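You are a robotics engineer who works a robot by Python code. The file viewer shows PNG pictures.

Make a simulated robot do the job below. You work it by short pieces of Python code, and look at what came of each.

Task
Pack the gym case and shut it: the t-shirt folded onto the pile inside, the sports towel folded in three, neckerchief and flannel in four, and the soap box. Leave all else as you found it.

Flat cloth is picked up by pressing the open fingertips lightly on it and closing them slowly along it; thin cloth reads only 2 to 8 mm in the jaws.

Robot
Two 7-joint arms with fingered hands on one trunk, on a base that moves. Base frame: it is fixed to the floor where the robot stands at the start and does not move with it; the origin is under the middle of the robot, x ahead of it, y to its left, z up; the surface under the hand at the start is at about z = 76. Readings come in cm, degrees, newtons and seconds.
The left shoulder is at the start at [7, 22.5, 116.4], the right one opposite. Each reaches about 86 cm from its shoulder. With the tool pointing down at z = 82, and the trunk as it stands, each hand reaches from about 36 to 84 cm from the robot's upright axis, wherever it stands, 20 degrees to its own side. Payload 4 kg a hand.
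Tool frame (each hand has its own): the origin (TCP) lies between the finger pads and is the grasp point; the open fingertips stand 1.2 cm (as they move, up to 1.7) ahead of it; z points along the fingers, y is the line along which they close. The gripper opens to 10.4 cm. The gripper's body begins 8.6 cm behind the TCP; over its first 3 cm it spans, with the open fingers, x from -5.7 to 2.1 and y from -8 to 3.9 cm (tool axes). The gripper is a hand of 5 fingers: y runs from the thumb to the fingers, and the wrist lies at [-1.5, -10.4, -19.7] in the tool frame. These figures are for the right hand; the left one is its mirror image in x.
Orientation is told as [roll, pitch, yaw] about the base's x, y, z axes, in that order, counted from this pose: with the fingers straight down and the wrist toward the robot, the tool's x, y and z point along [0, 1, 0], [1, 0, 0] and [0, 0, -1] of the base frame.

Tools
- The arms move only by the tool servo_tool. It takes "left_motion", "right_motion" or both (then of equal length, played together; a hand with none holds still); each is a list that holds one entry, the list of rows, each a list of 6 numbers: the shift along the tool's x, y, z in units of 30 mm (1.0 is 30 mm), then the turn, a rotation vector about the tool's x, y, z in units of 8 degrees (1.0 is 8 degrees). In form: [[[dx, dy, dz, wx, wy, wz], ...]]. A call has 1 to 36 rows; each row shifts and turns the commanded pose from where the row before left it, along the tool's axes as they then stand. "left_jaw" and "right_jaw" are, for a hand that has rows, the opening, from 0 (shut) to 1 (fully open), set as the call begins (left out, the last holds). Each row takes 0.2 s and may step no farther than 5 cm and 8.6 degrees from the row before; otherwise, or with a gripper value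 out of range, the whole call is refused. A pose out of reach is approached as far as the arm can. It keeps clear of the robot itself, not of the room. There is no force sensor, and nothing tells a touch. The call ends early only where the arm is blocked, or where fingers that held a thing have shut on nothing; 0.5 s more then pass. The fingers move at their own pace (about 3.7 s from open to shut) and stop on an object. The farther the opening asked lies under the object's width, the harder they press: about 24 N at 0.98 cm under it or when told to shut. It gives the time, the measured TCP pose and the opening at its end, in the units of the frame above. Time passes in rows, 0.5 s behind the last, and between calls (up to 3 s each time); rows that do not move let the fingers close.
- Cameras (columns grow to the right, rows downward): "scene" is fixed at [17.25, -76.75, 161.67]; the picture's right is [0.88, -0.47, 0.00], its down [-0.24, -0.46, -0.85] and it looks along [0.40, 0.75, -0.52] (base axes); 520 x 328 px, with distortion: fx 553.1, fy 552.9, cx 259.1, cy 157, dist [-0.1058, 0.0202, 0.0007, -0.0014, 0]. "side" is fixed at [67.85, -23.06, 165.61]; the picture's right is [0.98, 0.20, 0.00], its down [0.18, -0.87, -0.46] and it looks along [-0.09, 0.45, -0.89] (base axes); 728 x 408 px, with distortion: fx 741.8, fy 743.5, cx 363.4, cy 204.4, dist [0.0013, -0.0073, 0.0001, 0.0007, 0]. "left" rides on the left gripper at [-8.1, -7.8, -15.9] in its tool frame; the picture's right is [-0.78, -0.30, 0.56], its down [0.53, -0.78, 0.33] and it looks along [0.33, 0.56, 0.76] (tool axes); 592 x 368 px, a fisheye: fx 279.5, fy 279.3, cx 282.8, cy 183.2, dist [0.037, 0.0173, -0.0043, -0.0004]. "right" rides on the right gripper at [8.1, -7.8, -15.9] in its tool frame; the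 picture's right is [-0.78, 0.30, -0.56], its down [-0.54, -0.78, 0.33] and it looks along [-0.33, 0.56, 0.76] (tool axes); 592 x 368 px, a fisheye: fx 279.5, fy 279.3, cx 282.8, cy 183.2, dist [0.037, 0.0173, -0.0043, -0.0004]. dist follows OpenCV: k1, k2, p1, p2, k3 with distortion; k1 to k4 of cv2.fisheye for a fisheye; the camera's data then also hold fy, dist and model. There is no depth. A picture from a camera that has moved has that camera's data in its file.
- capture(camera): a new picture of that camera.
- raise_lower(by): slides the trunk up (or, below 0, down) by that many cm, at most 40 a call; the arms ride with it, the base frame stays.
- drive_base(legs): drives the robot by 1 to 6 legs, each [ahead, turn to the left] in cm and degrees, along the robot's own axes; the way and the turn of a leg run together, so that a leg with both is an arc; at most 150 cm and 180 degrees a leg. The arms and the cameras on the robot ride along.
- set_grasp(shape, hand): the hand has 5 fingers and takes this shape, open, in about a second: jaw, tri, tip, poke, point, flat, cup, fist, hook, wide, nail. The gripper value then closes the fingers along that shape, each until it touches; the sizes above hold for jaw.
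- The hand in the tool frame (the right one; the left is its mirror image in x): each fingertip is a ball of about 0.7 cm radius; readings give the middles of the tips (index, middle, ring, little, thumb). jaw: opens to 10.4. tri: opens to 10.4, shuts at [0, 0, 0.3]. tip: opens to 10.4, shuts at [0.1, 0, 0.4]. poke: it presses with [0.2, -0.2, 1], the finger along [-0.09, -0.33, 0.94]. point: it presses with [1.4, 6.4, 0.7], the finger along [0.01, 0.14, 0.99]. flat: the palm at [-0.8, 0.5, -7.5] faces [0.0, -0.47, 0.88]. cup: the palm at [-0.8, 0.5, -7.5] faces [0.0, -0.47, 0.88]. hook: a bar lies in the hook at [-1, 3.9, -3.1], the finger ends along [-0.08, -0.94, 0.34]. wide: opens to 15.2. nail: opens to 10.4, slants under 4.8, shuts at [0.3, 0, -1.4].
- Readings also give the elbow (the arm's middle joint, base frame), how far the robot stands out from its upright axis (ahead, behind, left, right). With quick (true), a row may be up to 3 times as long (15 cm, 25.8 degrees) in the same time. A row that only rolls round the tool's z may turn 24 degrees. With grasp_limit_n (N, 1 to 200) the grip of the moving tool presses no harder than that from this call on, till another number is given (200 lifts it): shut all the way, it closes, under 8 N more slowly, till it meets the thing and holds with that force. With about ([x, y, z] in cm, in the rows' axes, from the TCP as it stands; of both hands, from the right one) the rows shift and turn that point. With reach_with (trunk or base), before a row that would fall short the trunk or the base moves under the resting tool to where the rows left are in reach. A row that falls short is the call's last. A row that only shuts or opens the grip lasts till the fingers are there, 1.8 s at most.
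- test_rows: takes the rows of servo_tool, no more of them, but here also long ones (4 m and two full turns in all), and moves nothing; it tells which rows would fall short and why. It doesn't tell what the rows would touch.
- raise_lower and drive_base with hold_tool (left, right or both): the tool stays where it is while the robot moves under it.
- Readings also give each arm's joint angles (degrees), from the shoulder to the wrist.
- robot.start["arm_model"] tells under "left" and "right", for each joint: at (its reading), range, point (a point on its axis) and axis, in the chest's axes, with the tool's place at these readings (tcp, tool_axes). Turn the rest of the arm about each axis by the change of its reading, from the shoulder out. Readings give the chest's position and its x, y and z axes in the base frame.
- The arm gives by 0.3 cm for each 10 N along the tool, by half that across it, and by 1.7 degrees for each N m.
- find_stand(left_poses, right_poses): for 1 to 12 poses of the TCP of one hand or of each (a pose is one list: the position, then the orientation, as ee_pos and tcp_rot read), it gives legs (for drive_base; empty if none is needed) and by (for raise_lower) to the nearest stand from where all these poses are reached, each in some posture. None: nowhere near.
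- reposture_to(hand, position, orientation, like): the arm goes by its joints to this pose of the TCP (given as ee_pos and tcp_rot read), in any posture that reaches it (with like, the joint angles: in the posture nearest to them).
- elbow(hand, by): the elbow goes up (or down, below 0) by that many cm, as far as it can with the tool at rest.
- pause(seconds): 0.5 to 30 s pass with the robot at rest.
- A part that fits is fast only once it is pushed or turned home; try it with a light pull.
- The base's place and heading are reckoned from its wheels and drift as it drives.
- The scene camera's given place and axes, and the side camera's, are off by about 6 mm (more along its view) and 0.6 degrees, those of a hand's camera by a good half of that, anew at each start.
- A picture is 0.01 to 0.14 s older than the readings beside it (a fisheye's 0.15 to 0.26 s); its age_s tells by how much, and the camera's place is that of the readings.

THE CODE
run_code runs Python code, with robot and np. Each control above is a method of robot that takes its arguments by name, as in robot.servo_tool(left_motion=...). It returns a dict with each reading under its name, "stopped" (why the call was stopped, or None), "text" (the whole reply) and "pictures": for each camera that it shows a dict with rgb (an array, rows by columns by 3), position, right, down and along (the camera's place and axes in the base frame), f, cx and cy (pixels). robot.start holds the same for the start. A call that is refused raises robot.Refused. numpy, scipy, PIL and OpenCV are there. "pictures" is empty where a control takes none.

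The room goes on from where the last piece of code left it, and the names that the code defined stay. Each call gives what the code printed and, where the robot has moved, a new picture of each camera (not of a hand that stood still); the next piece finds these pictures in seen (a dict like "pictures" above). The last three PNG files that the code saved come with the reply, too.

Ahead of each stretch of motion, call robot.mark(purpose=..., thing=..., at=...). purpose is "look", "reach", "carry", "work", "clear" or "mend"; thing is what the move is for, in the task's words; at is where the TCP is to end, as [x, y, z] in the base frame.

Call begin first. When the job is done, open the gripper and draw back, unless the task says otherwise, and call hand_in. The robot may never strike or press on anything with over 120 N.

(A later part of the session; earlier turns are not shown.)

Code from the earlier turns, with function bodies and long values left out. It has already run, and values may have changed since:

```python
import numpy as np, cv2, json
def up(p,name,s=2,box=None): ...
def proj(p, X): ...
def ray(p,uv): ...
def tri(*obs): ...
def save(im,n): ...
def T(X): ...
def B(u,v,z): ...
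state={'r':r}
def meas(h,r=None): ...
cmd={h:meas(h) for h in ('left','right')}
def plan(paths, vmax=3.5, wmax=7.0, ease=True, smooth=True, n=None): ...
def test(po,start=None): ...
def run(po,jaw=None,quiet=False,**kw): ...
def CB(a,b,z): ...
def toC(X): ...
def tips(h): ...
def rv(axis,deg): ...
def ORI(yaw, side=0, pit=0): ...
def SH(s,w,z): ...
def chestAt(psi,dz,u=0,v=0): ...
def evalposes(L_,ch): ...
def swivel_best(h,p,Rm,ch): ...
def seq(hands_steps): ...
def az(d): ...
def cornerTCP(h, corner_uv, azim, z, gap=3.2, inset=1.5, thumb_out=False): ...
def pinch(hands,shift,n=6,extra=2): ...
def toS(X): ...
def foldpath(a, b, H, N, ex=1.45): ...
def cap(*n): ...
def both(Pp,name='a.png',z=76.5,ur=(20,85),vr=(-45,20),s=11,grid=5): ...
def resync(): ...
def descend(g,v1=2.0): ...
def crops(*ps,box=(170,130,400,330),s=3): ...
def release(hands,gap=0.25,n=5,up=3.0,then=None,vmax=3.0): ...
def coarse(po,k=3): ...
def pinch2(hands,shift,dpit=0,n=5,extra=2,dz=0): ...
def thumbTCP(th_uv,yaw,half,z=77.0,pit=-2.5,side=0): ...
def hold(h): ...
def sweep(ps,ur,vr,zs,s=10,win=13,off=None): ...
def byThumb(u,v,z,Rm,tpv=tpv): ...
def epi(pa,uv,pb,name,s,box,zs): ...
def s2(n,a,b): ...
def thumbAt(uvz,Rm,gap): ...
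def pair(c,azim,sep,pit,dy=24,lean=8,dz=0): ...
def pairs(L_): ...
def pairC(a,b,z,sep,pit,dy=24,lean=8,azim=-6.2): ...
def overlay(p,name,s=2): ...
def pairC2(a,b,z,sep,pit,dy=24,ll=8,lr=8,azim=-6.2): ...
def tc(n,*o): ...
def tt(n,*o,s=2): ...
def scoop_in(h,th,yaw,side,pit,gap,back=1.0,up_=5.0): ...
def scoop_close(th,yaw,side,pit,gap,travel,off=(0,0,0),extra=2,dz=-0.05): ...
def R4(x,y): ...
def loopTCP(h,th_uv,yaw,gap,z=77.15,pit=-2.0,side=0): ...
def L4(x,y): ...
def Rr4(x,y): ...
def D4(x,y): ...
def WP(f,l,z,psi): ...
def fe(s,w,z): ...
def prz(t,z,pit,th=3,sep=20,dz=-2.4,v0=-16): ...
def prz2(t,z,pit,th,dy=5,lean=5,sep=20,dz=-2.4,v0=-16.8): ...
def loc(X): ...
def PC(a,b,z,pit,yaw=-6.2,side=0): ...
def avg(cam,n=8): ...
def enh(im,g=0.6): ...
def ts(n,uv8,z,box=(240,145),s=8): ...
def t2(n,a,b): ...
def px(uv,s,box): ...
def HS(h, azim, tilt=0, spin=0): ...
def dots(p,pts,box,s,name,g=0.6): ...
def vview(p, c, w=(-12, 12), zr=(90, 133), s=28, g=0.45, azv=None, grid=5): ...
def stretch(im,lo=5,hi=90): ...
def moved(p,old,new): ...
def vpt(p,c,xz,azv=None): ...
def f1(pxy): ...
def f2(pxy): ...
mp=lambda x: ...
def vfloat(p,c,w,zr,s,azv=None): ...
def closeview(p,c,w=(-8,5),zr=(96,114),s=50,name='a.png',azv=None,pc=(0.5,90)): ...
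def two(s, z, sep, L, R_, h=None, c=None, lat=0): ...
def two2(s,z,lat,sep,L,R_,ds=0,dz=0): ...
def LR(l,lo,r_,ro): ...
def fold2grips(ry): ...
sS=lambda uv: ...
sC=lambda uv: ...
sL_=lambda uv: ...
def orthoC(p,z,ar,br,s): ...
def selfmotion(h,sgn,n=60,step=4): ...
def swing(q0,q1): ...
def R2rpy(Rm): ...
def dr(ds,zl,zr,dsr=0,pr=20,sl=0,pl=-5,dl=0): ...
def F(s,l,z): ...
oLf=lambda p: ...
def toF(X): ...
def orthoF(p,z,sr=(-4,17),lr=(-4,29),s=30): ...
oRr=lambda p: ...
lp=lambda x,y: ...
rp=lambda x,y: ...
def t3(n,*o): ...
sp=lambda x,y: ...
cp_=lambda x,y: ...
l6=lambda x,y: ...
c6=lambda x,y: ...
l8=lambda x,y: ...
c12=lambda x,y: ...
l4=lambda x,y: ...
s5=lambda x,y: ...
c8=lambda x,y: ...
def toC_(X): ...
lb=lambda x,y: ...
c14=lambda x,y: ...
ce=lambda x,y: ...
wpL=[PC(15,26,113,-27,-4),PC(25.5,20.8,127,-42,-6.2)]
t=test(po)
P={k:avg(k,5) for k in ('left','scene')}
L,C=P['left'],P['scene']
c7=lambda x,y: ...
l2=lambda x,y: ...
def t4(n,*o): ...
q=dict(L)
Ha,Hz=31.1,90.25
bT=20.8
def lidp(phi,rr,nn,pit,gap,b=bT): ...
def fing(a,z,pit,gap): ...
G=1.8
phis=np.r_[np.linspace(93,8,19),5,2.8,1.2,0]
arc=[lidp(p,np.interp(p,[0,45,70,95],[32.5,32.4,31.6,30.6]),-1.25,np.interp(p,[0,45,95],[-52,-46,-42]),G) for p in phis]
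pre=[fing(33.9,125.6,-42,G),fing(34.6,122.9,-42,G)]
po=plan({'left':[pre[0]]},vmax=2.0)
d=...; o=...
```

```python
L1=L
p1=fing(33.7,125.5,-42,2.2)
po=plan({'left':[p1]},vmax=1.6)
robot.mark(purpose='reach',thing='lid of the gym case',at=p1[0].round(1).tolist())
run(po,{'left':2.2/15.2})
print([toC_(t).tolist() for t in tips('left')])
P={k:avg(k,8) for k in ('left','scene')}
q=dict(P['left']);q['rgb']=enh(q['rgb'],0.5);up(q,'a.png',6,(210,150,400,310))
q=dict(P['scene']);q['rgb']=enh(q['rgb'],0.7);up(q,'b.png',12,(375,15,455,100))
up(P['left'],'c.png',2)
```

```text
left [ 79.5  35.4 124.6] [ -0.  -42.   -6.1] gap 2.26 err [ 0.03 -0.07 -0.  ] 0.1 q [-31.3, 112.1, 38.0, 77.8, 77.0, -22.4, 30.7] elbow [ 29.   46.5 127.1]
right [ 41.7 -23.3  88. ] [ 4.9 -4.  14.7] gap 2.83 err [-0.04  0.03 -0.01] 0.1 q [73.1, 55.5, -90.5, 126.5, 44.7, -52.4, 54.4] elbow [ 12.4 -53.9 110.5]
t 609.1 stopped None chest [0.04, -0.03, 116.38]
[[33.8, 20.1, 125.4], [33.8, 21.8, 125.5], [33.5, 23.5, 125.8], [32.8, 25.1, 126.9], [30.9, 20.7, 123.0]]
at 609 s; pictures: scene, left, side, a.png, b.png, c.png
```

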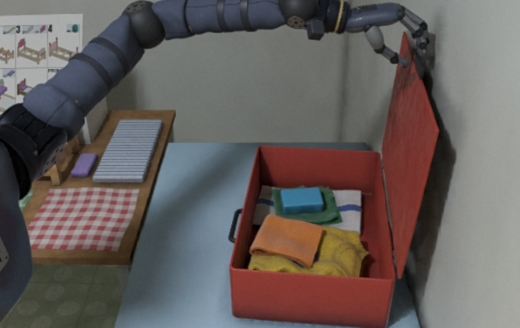

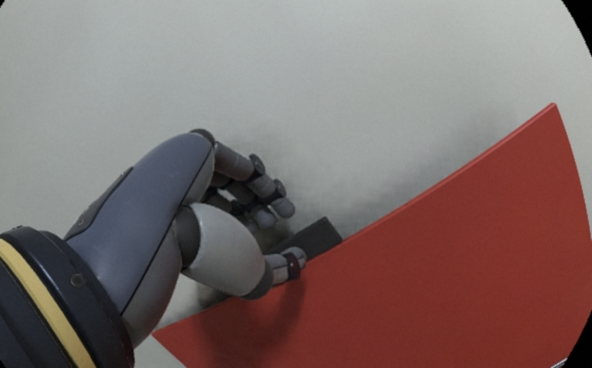

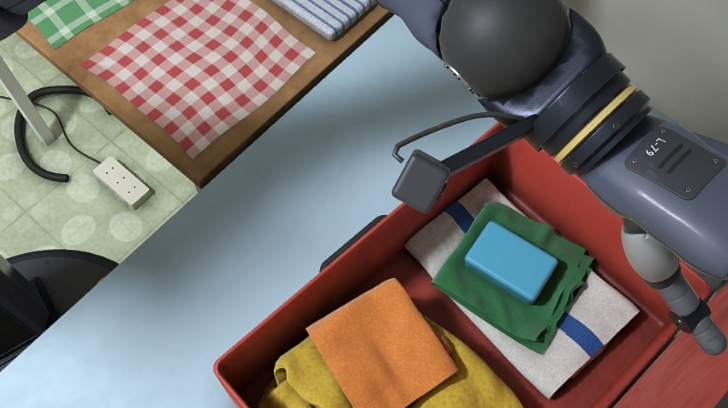

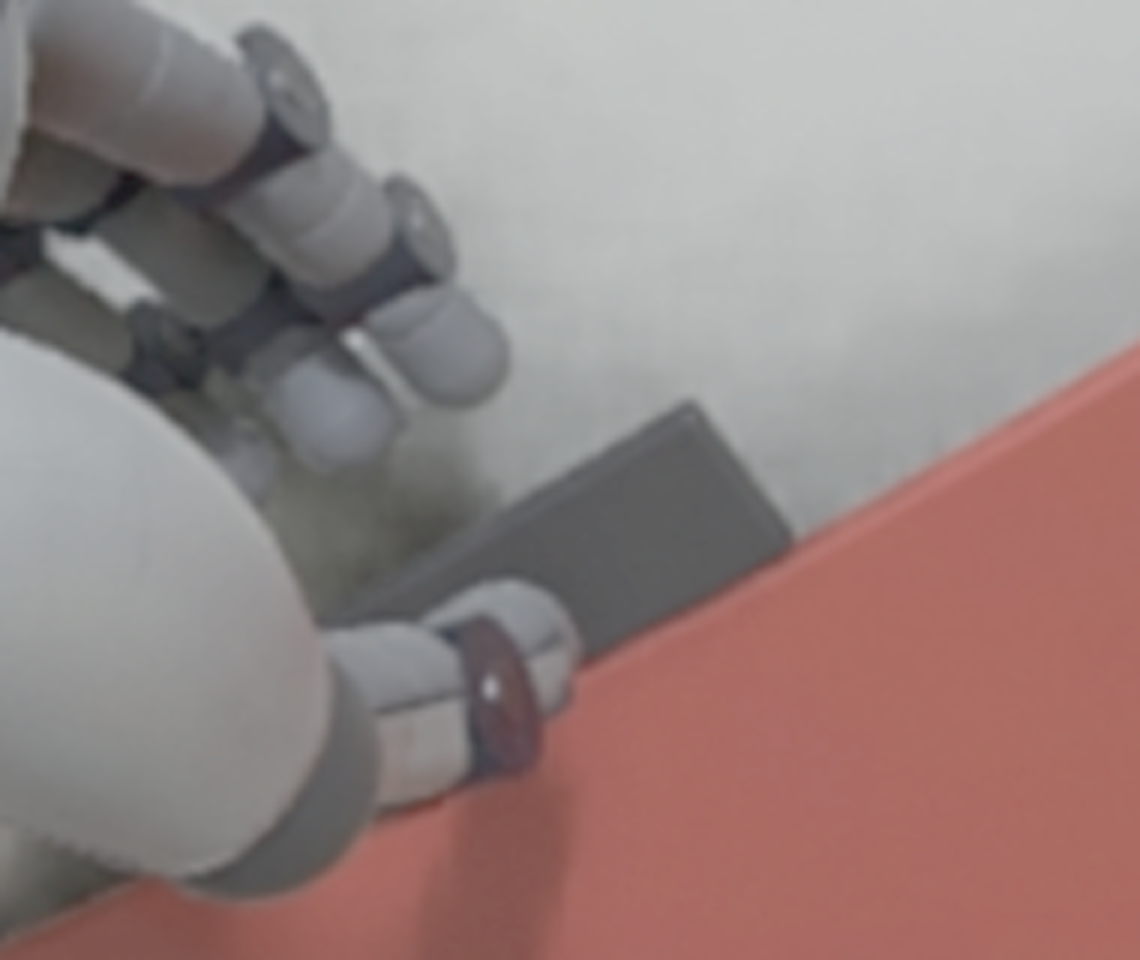

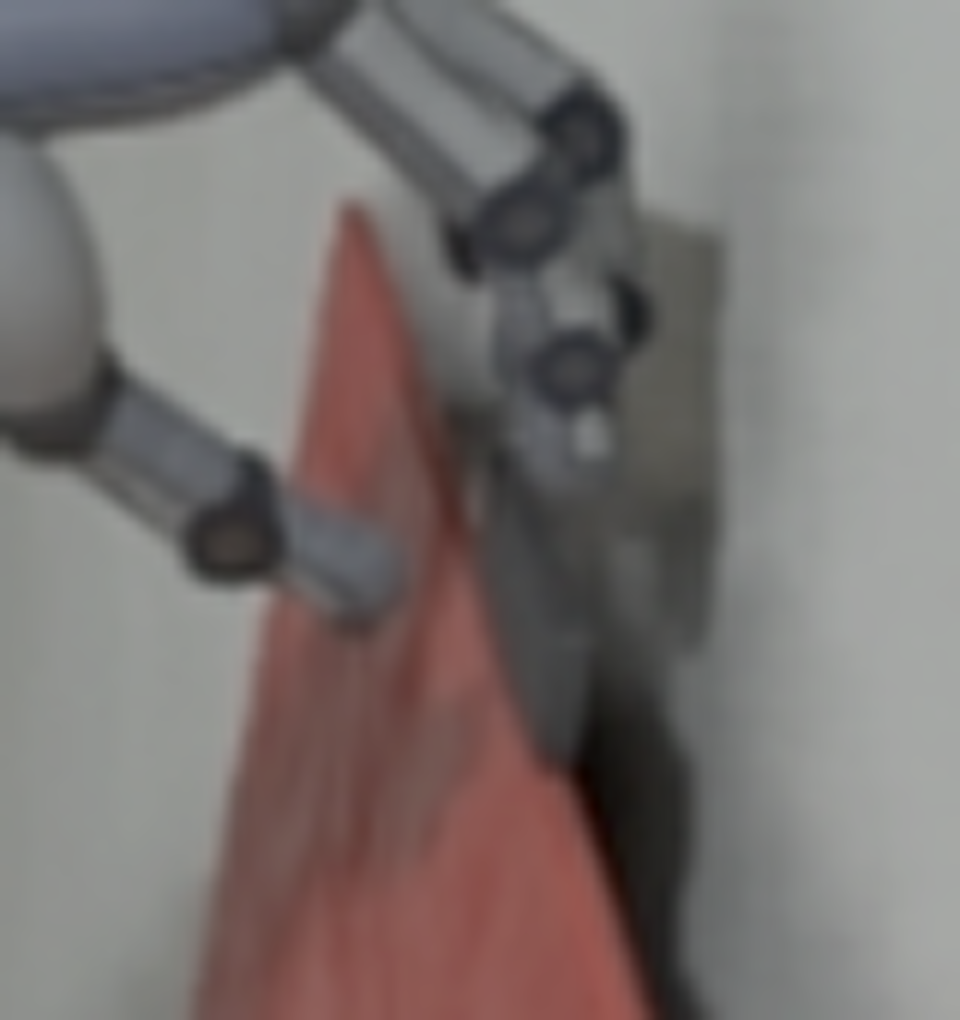

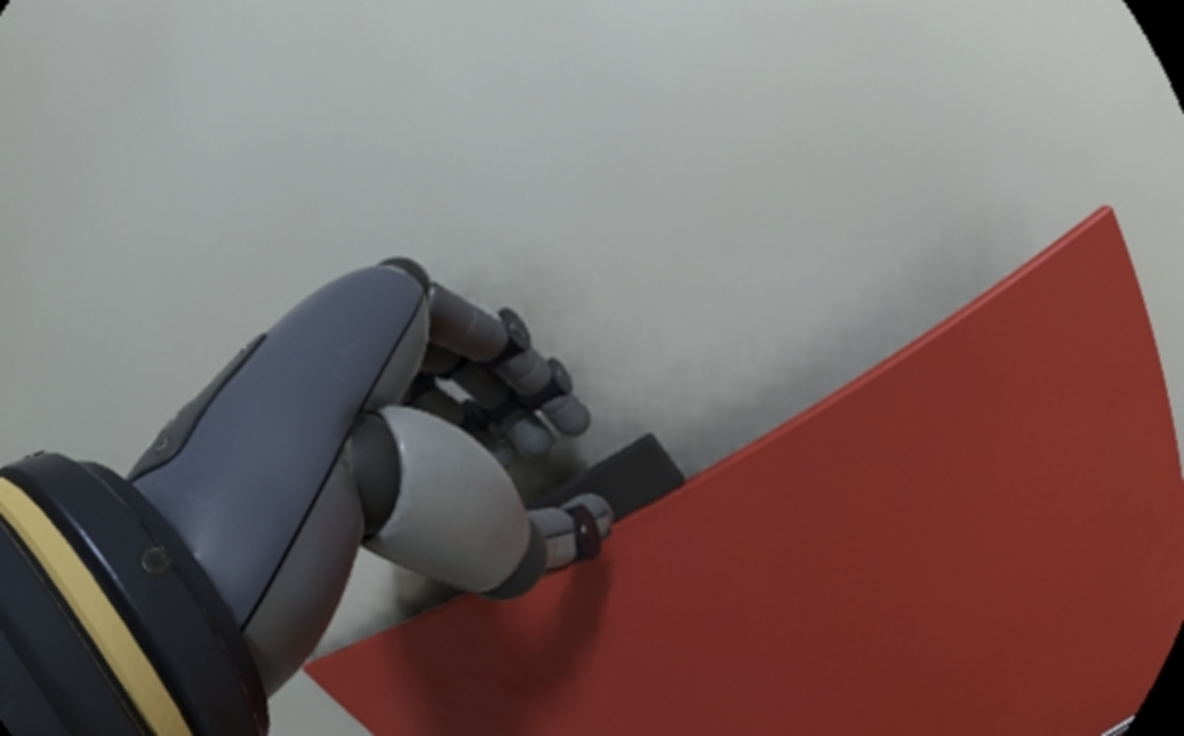

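```python
L,C=P['left'],P['scene']
l6=lambda x,y:(x/6+210-0.42,y/6+150-0.42)
c12=lambda x,y:(x/12+375-0.46,y/12+15-0.46)
t4('index',(L,l6(450,348)),(C,c12(572,445)))
t4('thumb',(L,l6(510,652)),(C,c12(358,578)))
t4('tab R top front',(L,l6(690,418)),(C,c12(562,640)))
t4('tab R top back',(L,l6(692,398)),(C,c12(596,638)))
t4('tab R root',(L,l6(795,540)),(C,c12(560,770)))
t4('lid R LL',(L,l2(1108,206)),(L1,l2(1029,230)))
t4('lid L LL',(L,l2(304,666)),(L1,l2(370,616)))
print([toC_(t).tolist() for t in tips('left')])
print('proj',[((np.array(proj(L,t)).ravel()-[210,150]+0.42)*6).round().tolist() for t in tips('left')[[0,1,4]]],[((np.array(proj(C,t)).ravel()-[375,15]+0.46)*12).round().tolist() for t in tips('left')[[0,1,4]]])
```

```text
index [ 32.4  19.7 126.8] [ 79.7  34.4 126.8] [0.58, 0.58]
thumb [ 29.5  20.  124.5] [ 76.8  35.  124.5] [0.47, 0.47]
tab R top front [ 32.3  17.9 124.5] [ 79.4  32.6 124.5] [0.47, 0.47]
tab R top back [ 32.8  17.9 124.6] [ 79.8  32.6 124.6] [0.51, 0.51]
tab R root [ 32.5  17.9 122.5] [ 79.5  32.6 122.5] [0.5, 0.5]
lid R LL [ 33.4  -0.7 121.3] [ 78.4  14.  121.3] [0.13, 0.13]
lid L LL [ 34.   45.1 121.3] [ 84.   59.5 121.3] [0.22, 0.22]
[[33.8, 20.1, 125.4], [33.8, 21.8, 125.5], [33.5, 23.5, 125.8], [32.8, 25.1, 126.9], [30.9, 20.7, 123.0]]
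proj [[475.0, 369.0], [362.0, 433.0], [527.0, 667.0]] [[638.0, 567.0], [625.0, 520.0], [424.0, 688.0]]
at 609 s; pictures: none, as the robot has not moved
```

```python
Ha,Hz=30.9,90.25;G=1.8
hk=fing(35.0,122.5,-42,G)
po=seq([({'left':[fing(34.95,124.5,-42,G)]},dict(n=2,ease=False)),({'left':[hk]},dict(vmax=0.55,ease=False))])
robot.mark(purpose='reach',thing='lid of the gym case',at=hk[0].round(1).tolist())
run(po,{'left':G/15.2})
print([toC_(t).tolist() for t in tips('left')])
err=np.linalg.norm(meas('left')[0]-cmd['left'][0])
Pm=cap('left','scene')
def arcp(p): return lidp(p,np.interp(p,[0,45,65,80,95.5],[32.2,32.2,31.4,30.7,30.0]),np.interp(p,[0,85,95.5],[-1.15,-1.15,-1.35]),np.interp(p,[0,45,95.5],[-52,-46,-42]),G)
if err<0.35:
    po={'left':[arcp(p) for p in (94.7,93.2,91,88.3,85,81,76.5,72,67.5,63.5,60.5,59)]}
    t=test(po);print(t[:80])
    if t.startswith('every row'):
        robot.mark(purpose='work',thing='lid of the gym case',at=arcp(0)[0].round(1).tolist())
        run(po)
        print([toC_(t).tolist() for t in tips('left')])
P=cap('left','scene')
q=dict(Pm['scene']);q['rgb']=enh(q['rgb'],0.7);up(q,'a.png',10,(375,25,455,110))
q=dict(P['left']);q['rgb']=enh(q['rgb'],0.5);up(q,'b.png',5,(210,150,400,310))
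q=dict(P['scene']);q['rgb']=enh(q['rgb'],0.7);up(q,'c.png',6,(260,30,420,170))
```

```text
left [ 80.9  35.4 121.7] [  0.1 -42.1  -6.1] gap 1.66 err [0.04 0.01 0.03] 0.2 q [-36.0, 113.0, 37.6, 76.4, 72.8, -17.9, 35.9] elbow [ 30.   46.  126.8]
right [ 41.7 -23.3  88. ] [ 4.9 -4.  14.7] gap 2.83 err [-0.04  0.04  0.01] 0.1 q [73.1, 55.5, -90.5, 126.5, 44.7, -52.4, 54.3] elbow [ 12.4 -53.9 110.5]
t 610.6 stopped None chest [0.04, -0.01, 116.38]
[[35.0, 20.2, 122.5], [35.1, 21.9, 122.5], [34.9, 23.7, 122.8], [34.2, 25.0, 123.9], [32.5, 20.8, 120.4]]
every row is in reach
left fingertips at the last pose, as now bent (base frame)
left [ 62.   37.4 118.2] [  0.  -44.9  -6. ] gap 1.88 err [-0.04 -0.02 -0.04] 0.2 q [-17.6, 66.6, 53.8, 118.3, 56.7, -52.1, 20.6] elbow [ 18.8  50.2 105. ]
right [ 41.7 -23.3  88. ] [ 4.9 -4.  14.7] gap 2.83 err [-0.05  0.05  0.02] 0.1 q [73.1, 55.5, -90.5, 126.5, 44.7, -52.4, 54.3] elbow [ 12.4 -53.9 110.5]
t 613.5 stopped None chest [0.03, 0.0, 116.39]
[[15.9, 20.2, 119.0], [16.0, 21.9, 119.0], [15.7, 23.6, 119.3], [15.1, 25.0, 120.3], [13.6, 20.7, 116.7]]
at 613 s; pictures: scene, left, side, a.png, b.png, c.png
```

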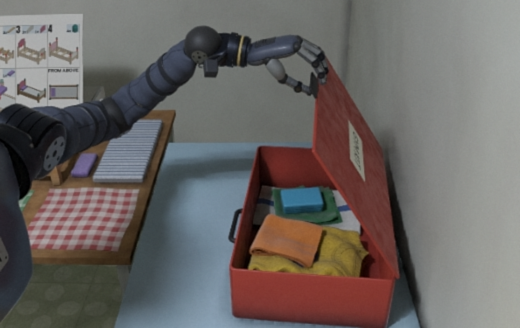

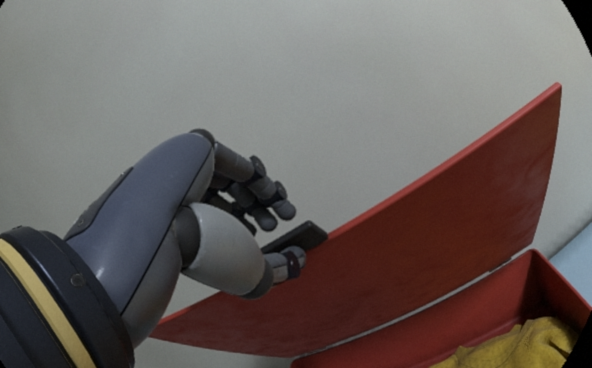

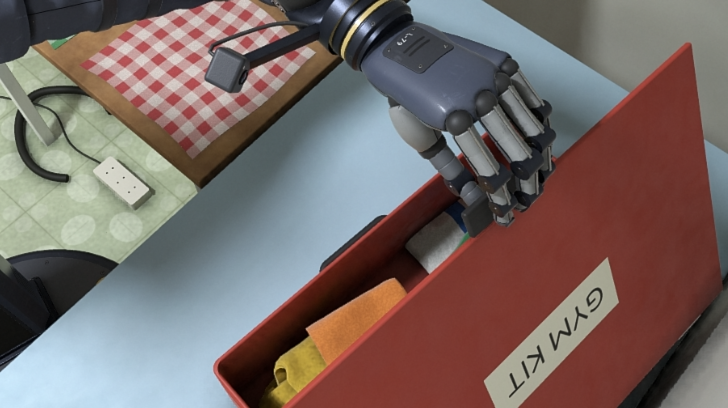

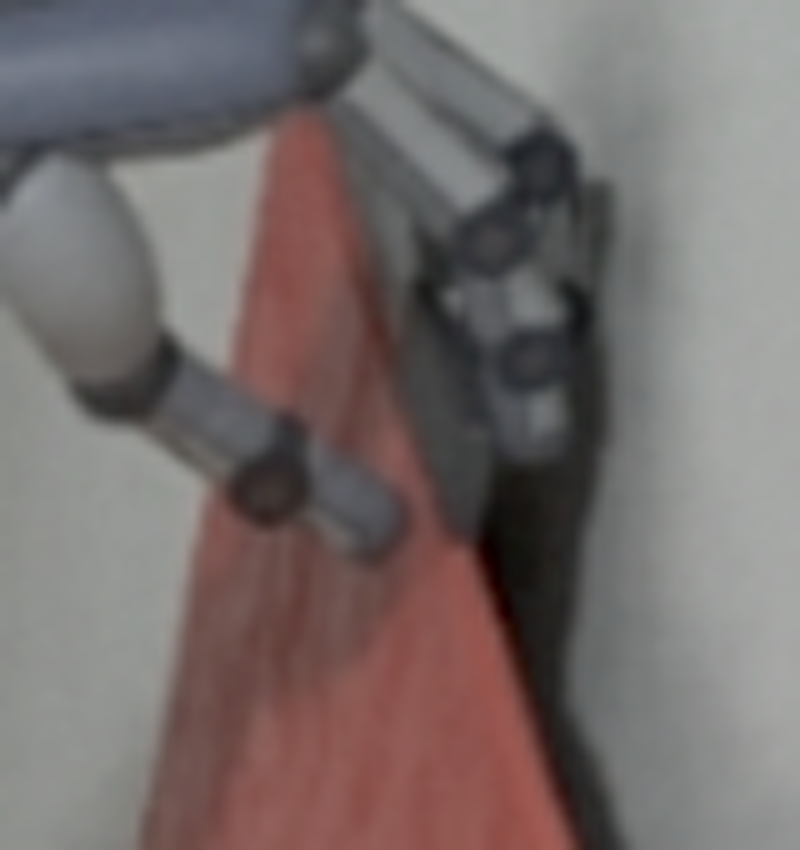

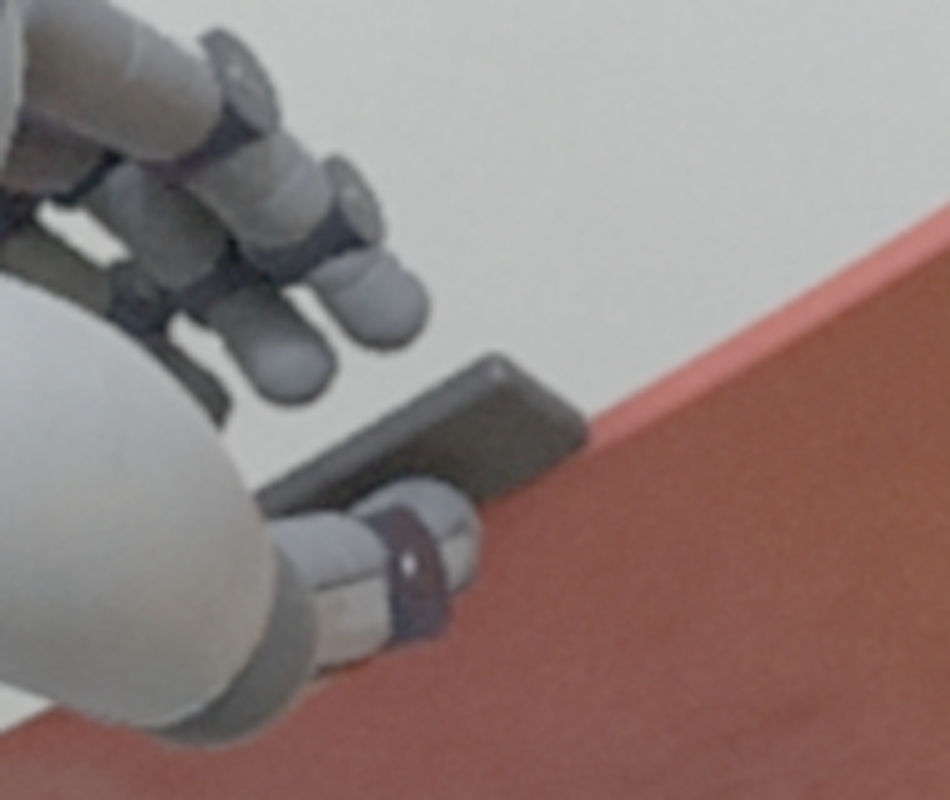

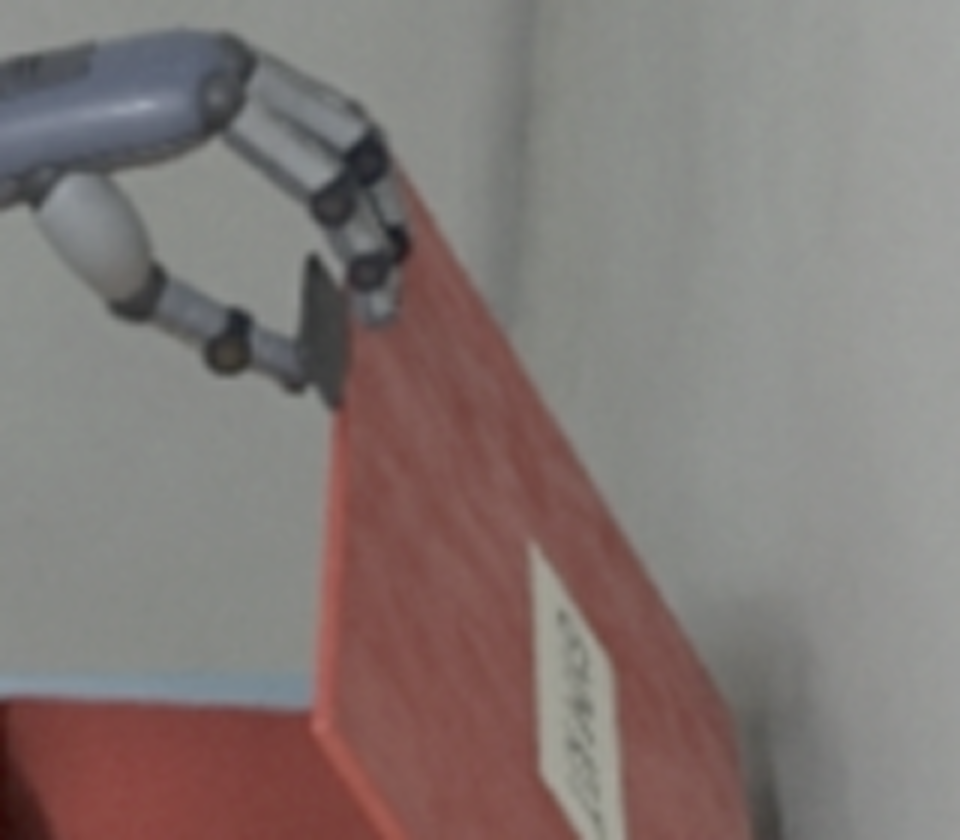

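```python
po={'left':[arcp(p) for p in (57.3,54,49.5,44.5,39.5,34.5,29.5,24.5,20,15.8,12,8.8,6.2,4.2,2.7,1.5,0.5,-0.3,-0.9)]}
t=test(po);print(t[:80])
if t.startswith('every row'):
    run(po)
    print([toC_(t).tolist() for t in tips('left')])
P={k:avg(k,4) for k in ('left','scene','side')}
q=dict(P['left']);q['rgb']=enh(q['rgb'],0.6);up(q,'a.png',2)
q=dict(P['scene']);q['rgb']=enh(q['rgb'],0.7);up(q,'b.png',5,(170,130,430,328))
```

```text
every row is in reach
left fingertips at the last pose, as now bent (base frame)
left [47.1 39.  90.1] [  0.1 -52.2  -6.1] gap 1.63 err [ 0.01 -0.02 -0.03] 0.3 q [-34.4, 7.1, 53.3, 122.0, 99.0, -31.8, -64.3] elbow [-2.4 29.9 88.9]
right [ 41.7 -23.3  88. ] [ 4.9 -4.  14.7] gap 2.83 err [-0.05  0.02  0.01] 0.1 q [73.1, 55.5, -90.6, 126.5, 44.7, -52.4, 54.4] elbow [ 12.4 -53.9 110.5]
t 617.7 stopped None chest [0.02, -0.02, 116.43]
[[0.8, 20.2, 91.1], [0.9, 21.9, 91.1], [0.6, 23.6, 91.4], [-0.2, 25.0, 92.3], [-1.2, 20.8, 88.6]]
at 618 s; pictures: scene, left, side, a.png, b.png
```

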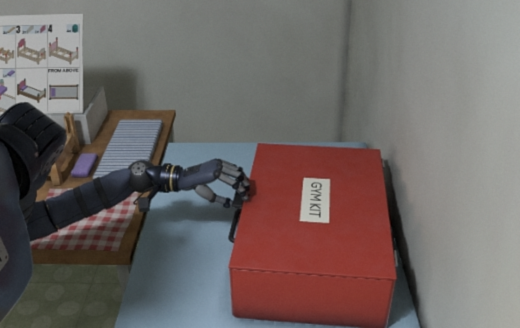

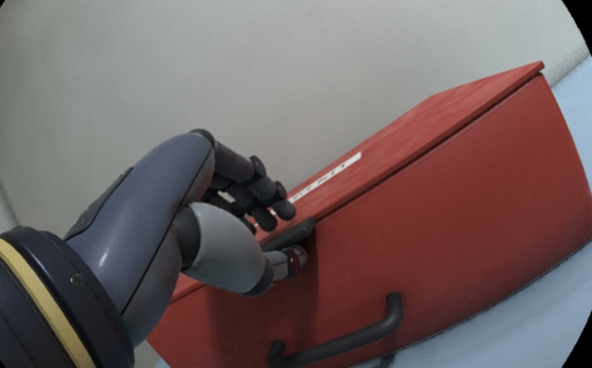

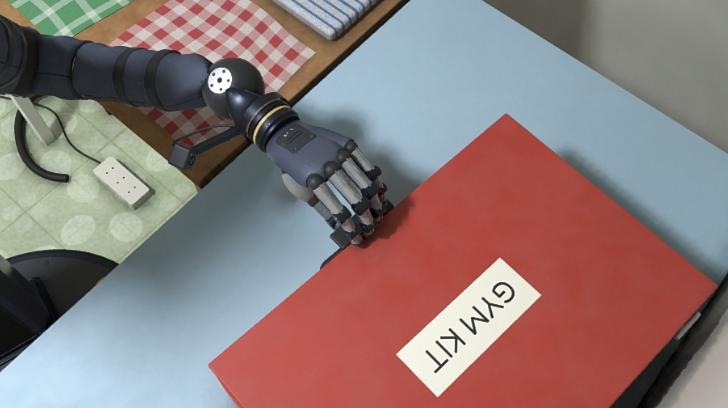

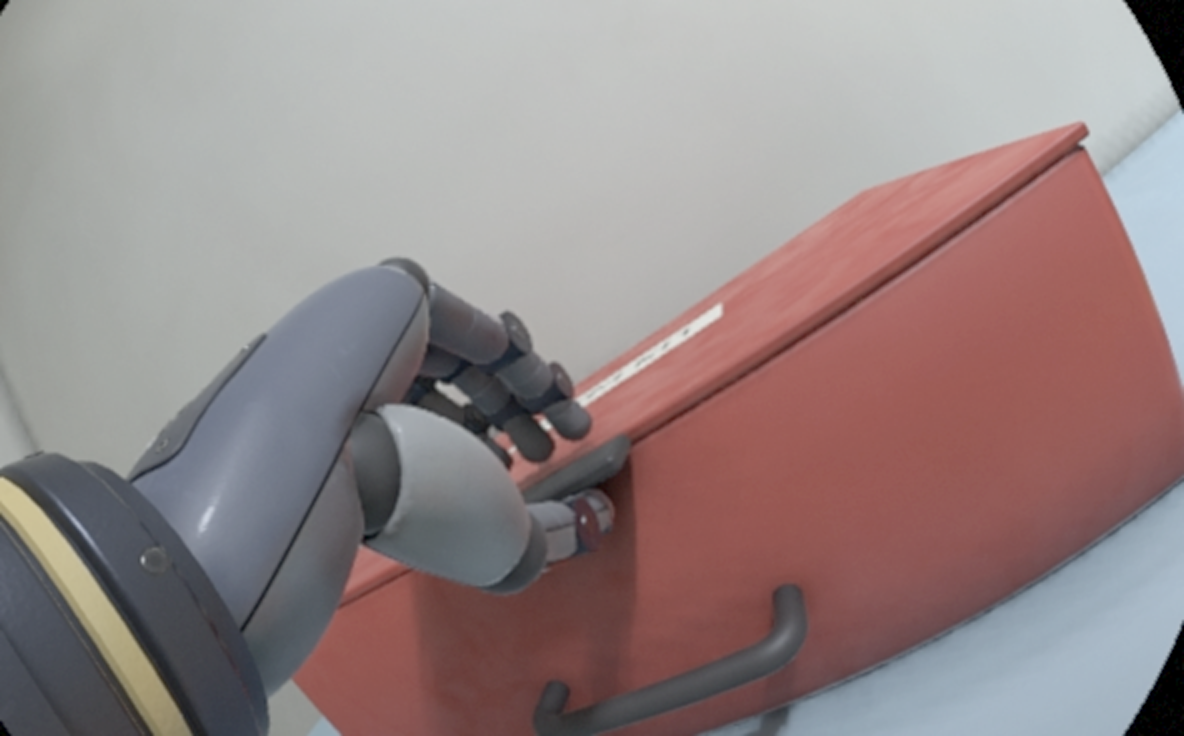

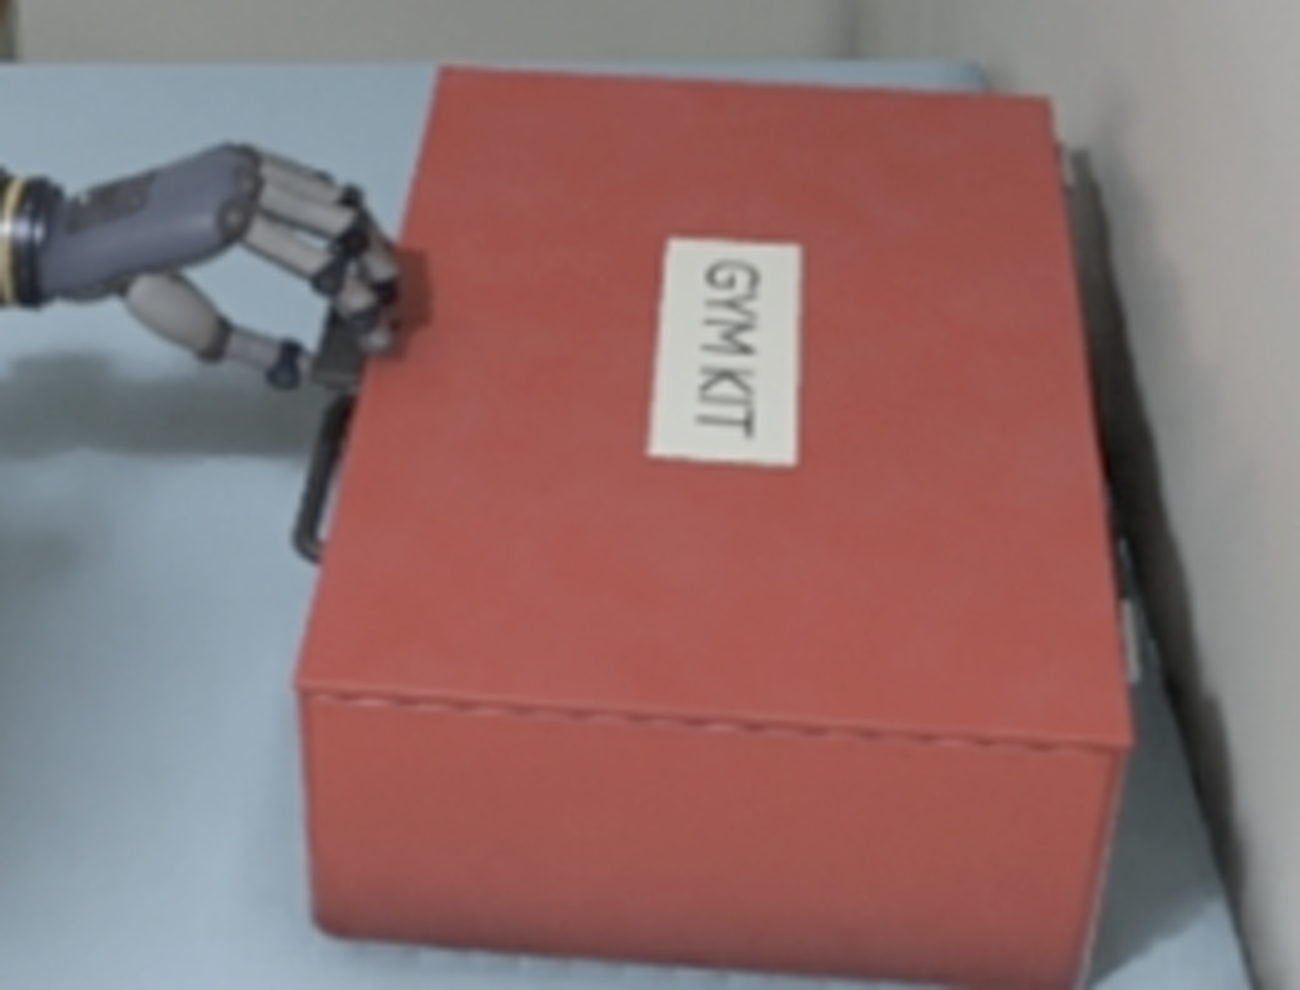

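```python
p0=toC(cmd['left'][0])
wp=[PC(p0[0]-2.2,p0[1],p0[2]-0.1,-52),PC(p0[0]-5.5,p0[1]+1.5,p0[2]+0.8,-46),(B(35.5,49,96),ORI(0,0,-15))]
po=plan({'left':wp},vmax=1.8,wmax=5)
po['right']=[cmd['right']]*len(po['left'])
t=test(po);print(len(po['left']),t[:300])
if t.startswith('every row'):
    robot.mark(purpose='clear',thing='lid of the gym case',at=wp[-1][0].round(1).tolist())
    run(po,{'left':10.4/15.2,'right':1.0})
P={k:avg(k,4) for k in ('left','scene','side','right')}
up(P['side'],'a.png',2);up(P['scene'],'b.png',2);up(P['left'],'c.png',2)
```

```text
12 every row is in reach
left fingertips at the last pose, as now bent (base frame): [[56.0, 24.3, 96.0], [56.8, 25.8, 96.0], [57.6, 27.3, 96.4], [58.2, 28.6, 97.6], [53.5, 26.3, 95.3]]
right fingertips at the last pose, as now bent (base frame): [[27.5, -40.5, 87.8], [27.1, -42.2, 87.7], [26.6, -43.8,
left [35.6 49.  96. ] [  0.2 -15.1  -0.1] gap 9.6 err [ 0.06 -0.02  0.01] 0.2 q [-51.5, 23.4, 84.8, 127.8, 81.6, -69.1, -16.6] elbow [-5.3 40.4 97.9]
right [ 41.7 -23.3  88. ] [ 4.9 -4.  14.7] gap 9.56 err [-0.03  0.04  0.04] 0.1 q [73.2, 55.5, -90.5, 126.5, 44.7, -52.4, 54.3] elbow [ 12.4 -53.9 110.5]
t 620.4 stopped None chest [0.04, -0.01, 116.4]
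at 623 s; pictures: scene, right, left, side, a.png, b.png, c.png
```

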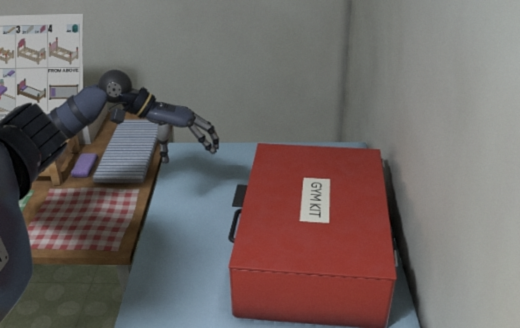

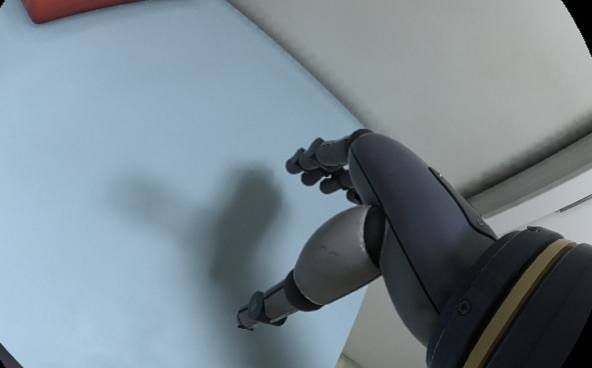

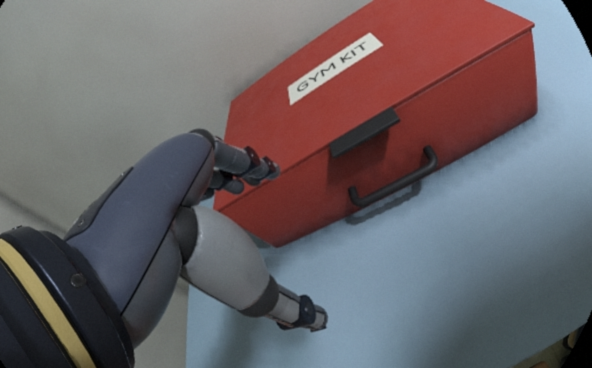

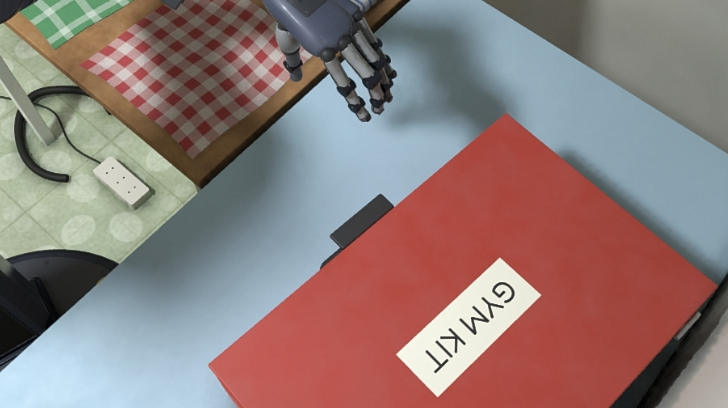

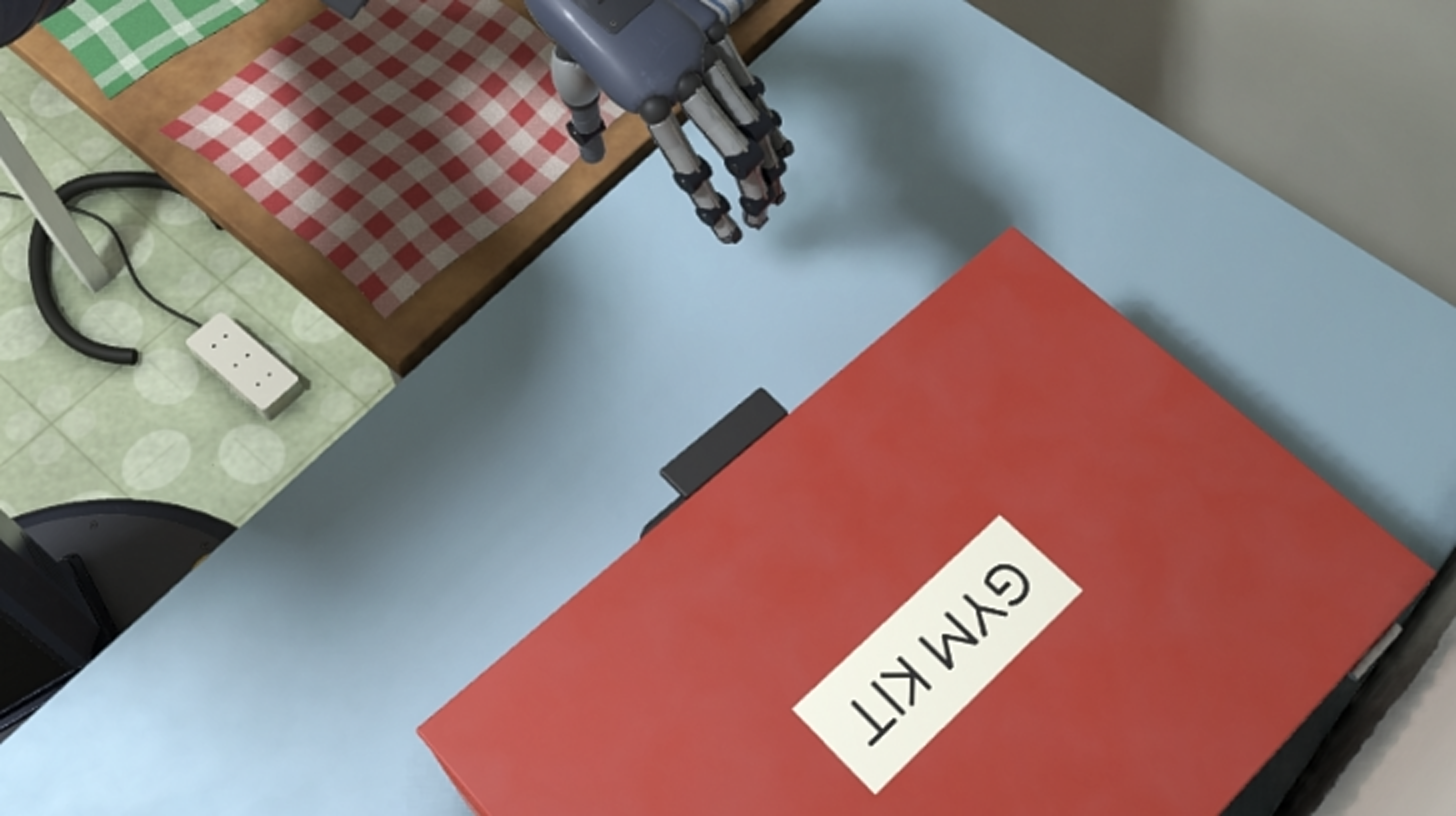

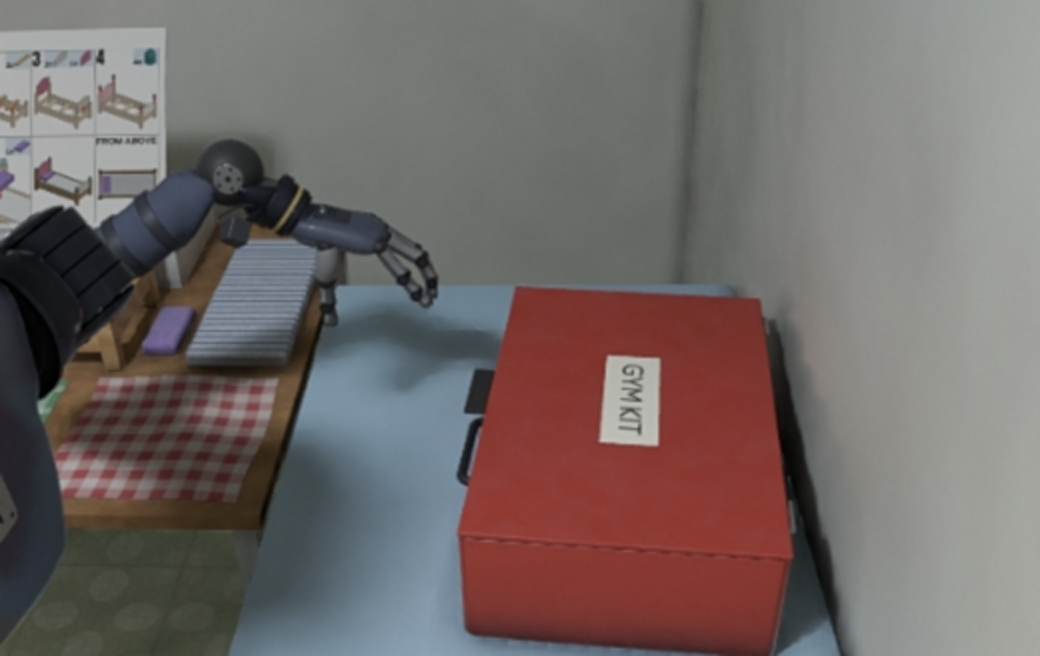

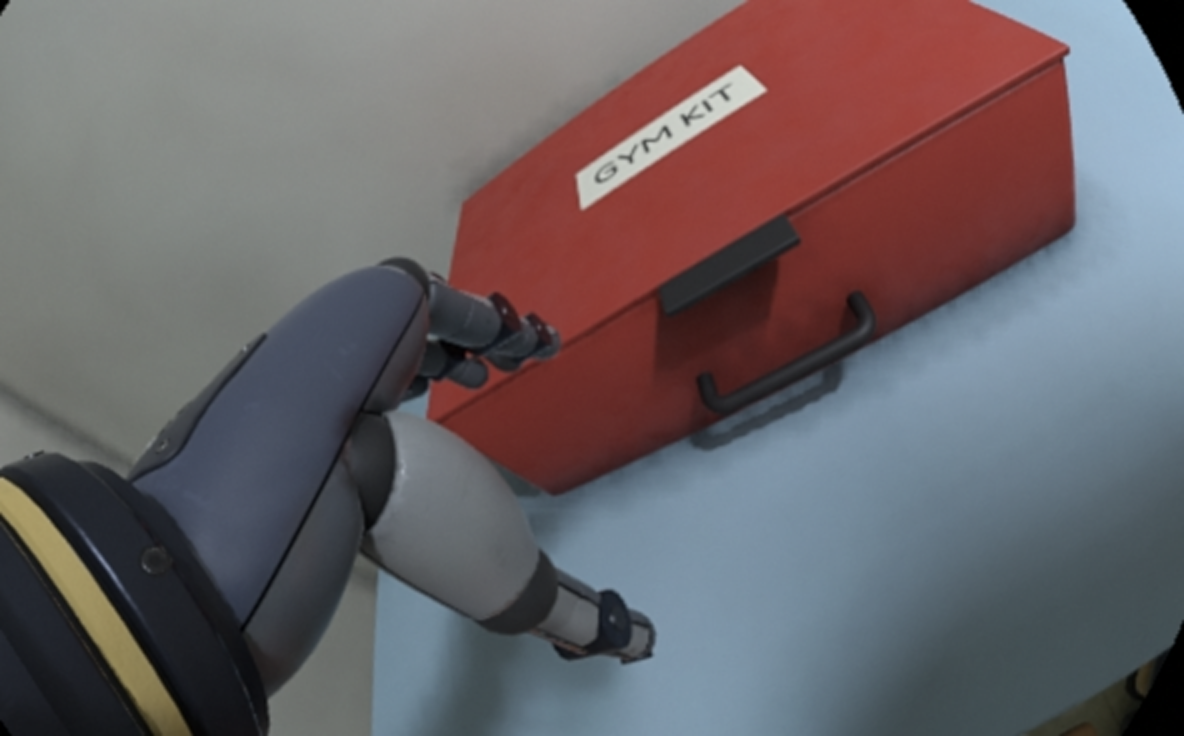

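```python
s0=robot.start['pictures']
a=np.hstack([s0['scene']['rgb'],P['scene']['rgb']]);save(cv2.resize(a,None,fx=1.5,fy=1.5,interpolation=cv2.INTER_CUBIC),'a.png')
b=np.vstack([s0['side']['rgb'],P['side']['rgb']]);save(cv2.resize(b,None,fx=1.3,fy=1.3,interpolation=cv2.INTER_CUBIC),'b.png')
for cam,box in (('side',(385,250,550,402)),('scene',(290,170,340,230)),('scene',(15,150,150,262))):
    g=[cv2.cvtColor(p['rgb'],cv2.COLOR_RGB2GRAY)[box[1]:box[3],box[0]:box[2]].astype(np.float32) for p in (s0[cam],P[cam])]
    print(cam,box,cv2.phaseCorrelate(*g))
```

```text
side (385, 250, 550, 402) ((0.02043977012353082, 0.012747534548481099), 1.0058744008673561)
scene (290, 170, 340, 230) ((0.26450832006987923, 0.25936322476300333), 0.4202691644032796)
scene (15, 150, 150, 262) ((0.5612891954139769, 0.33149115974023147), 0.35258800235795384)
at 623 s; pictures: a.png, b.png
```

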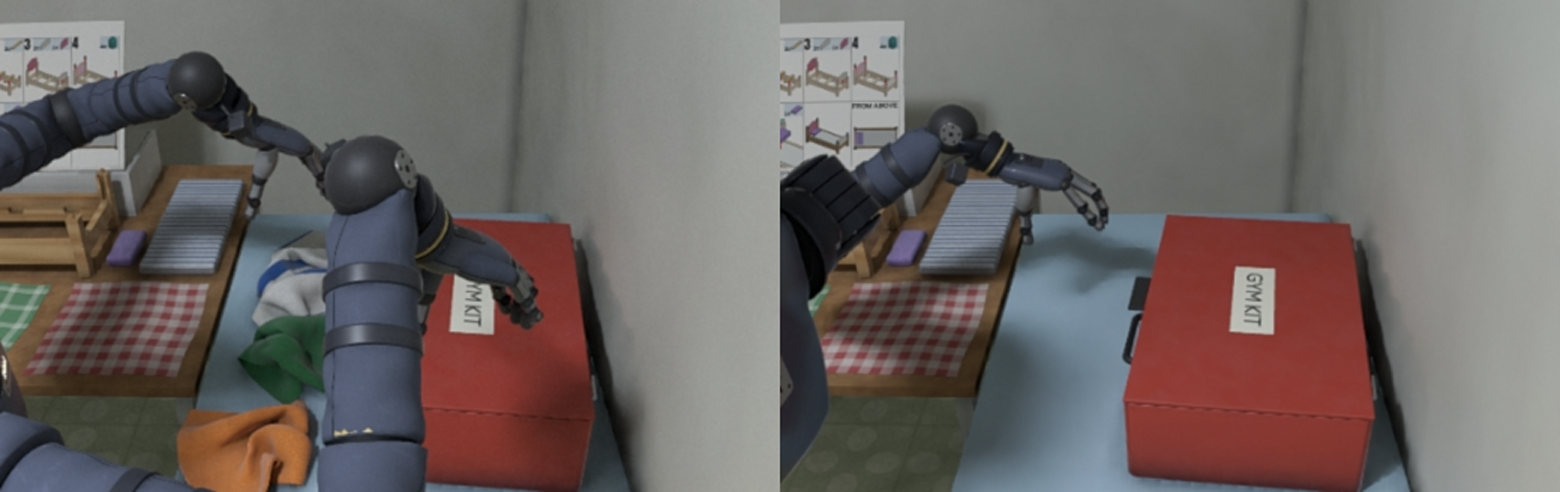

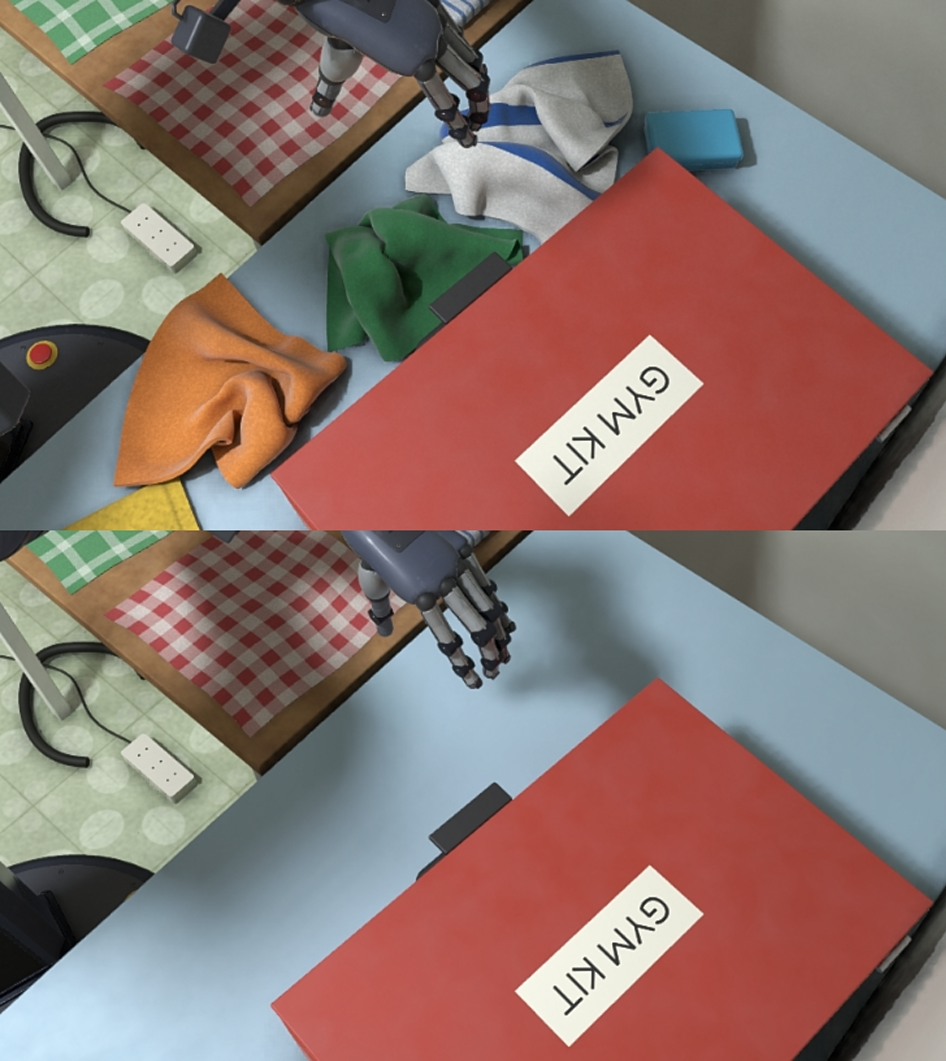

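Request:
hand_in()

```text
Handed in.
```

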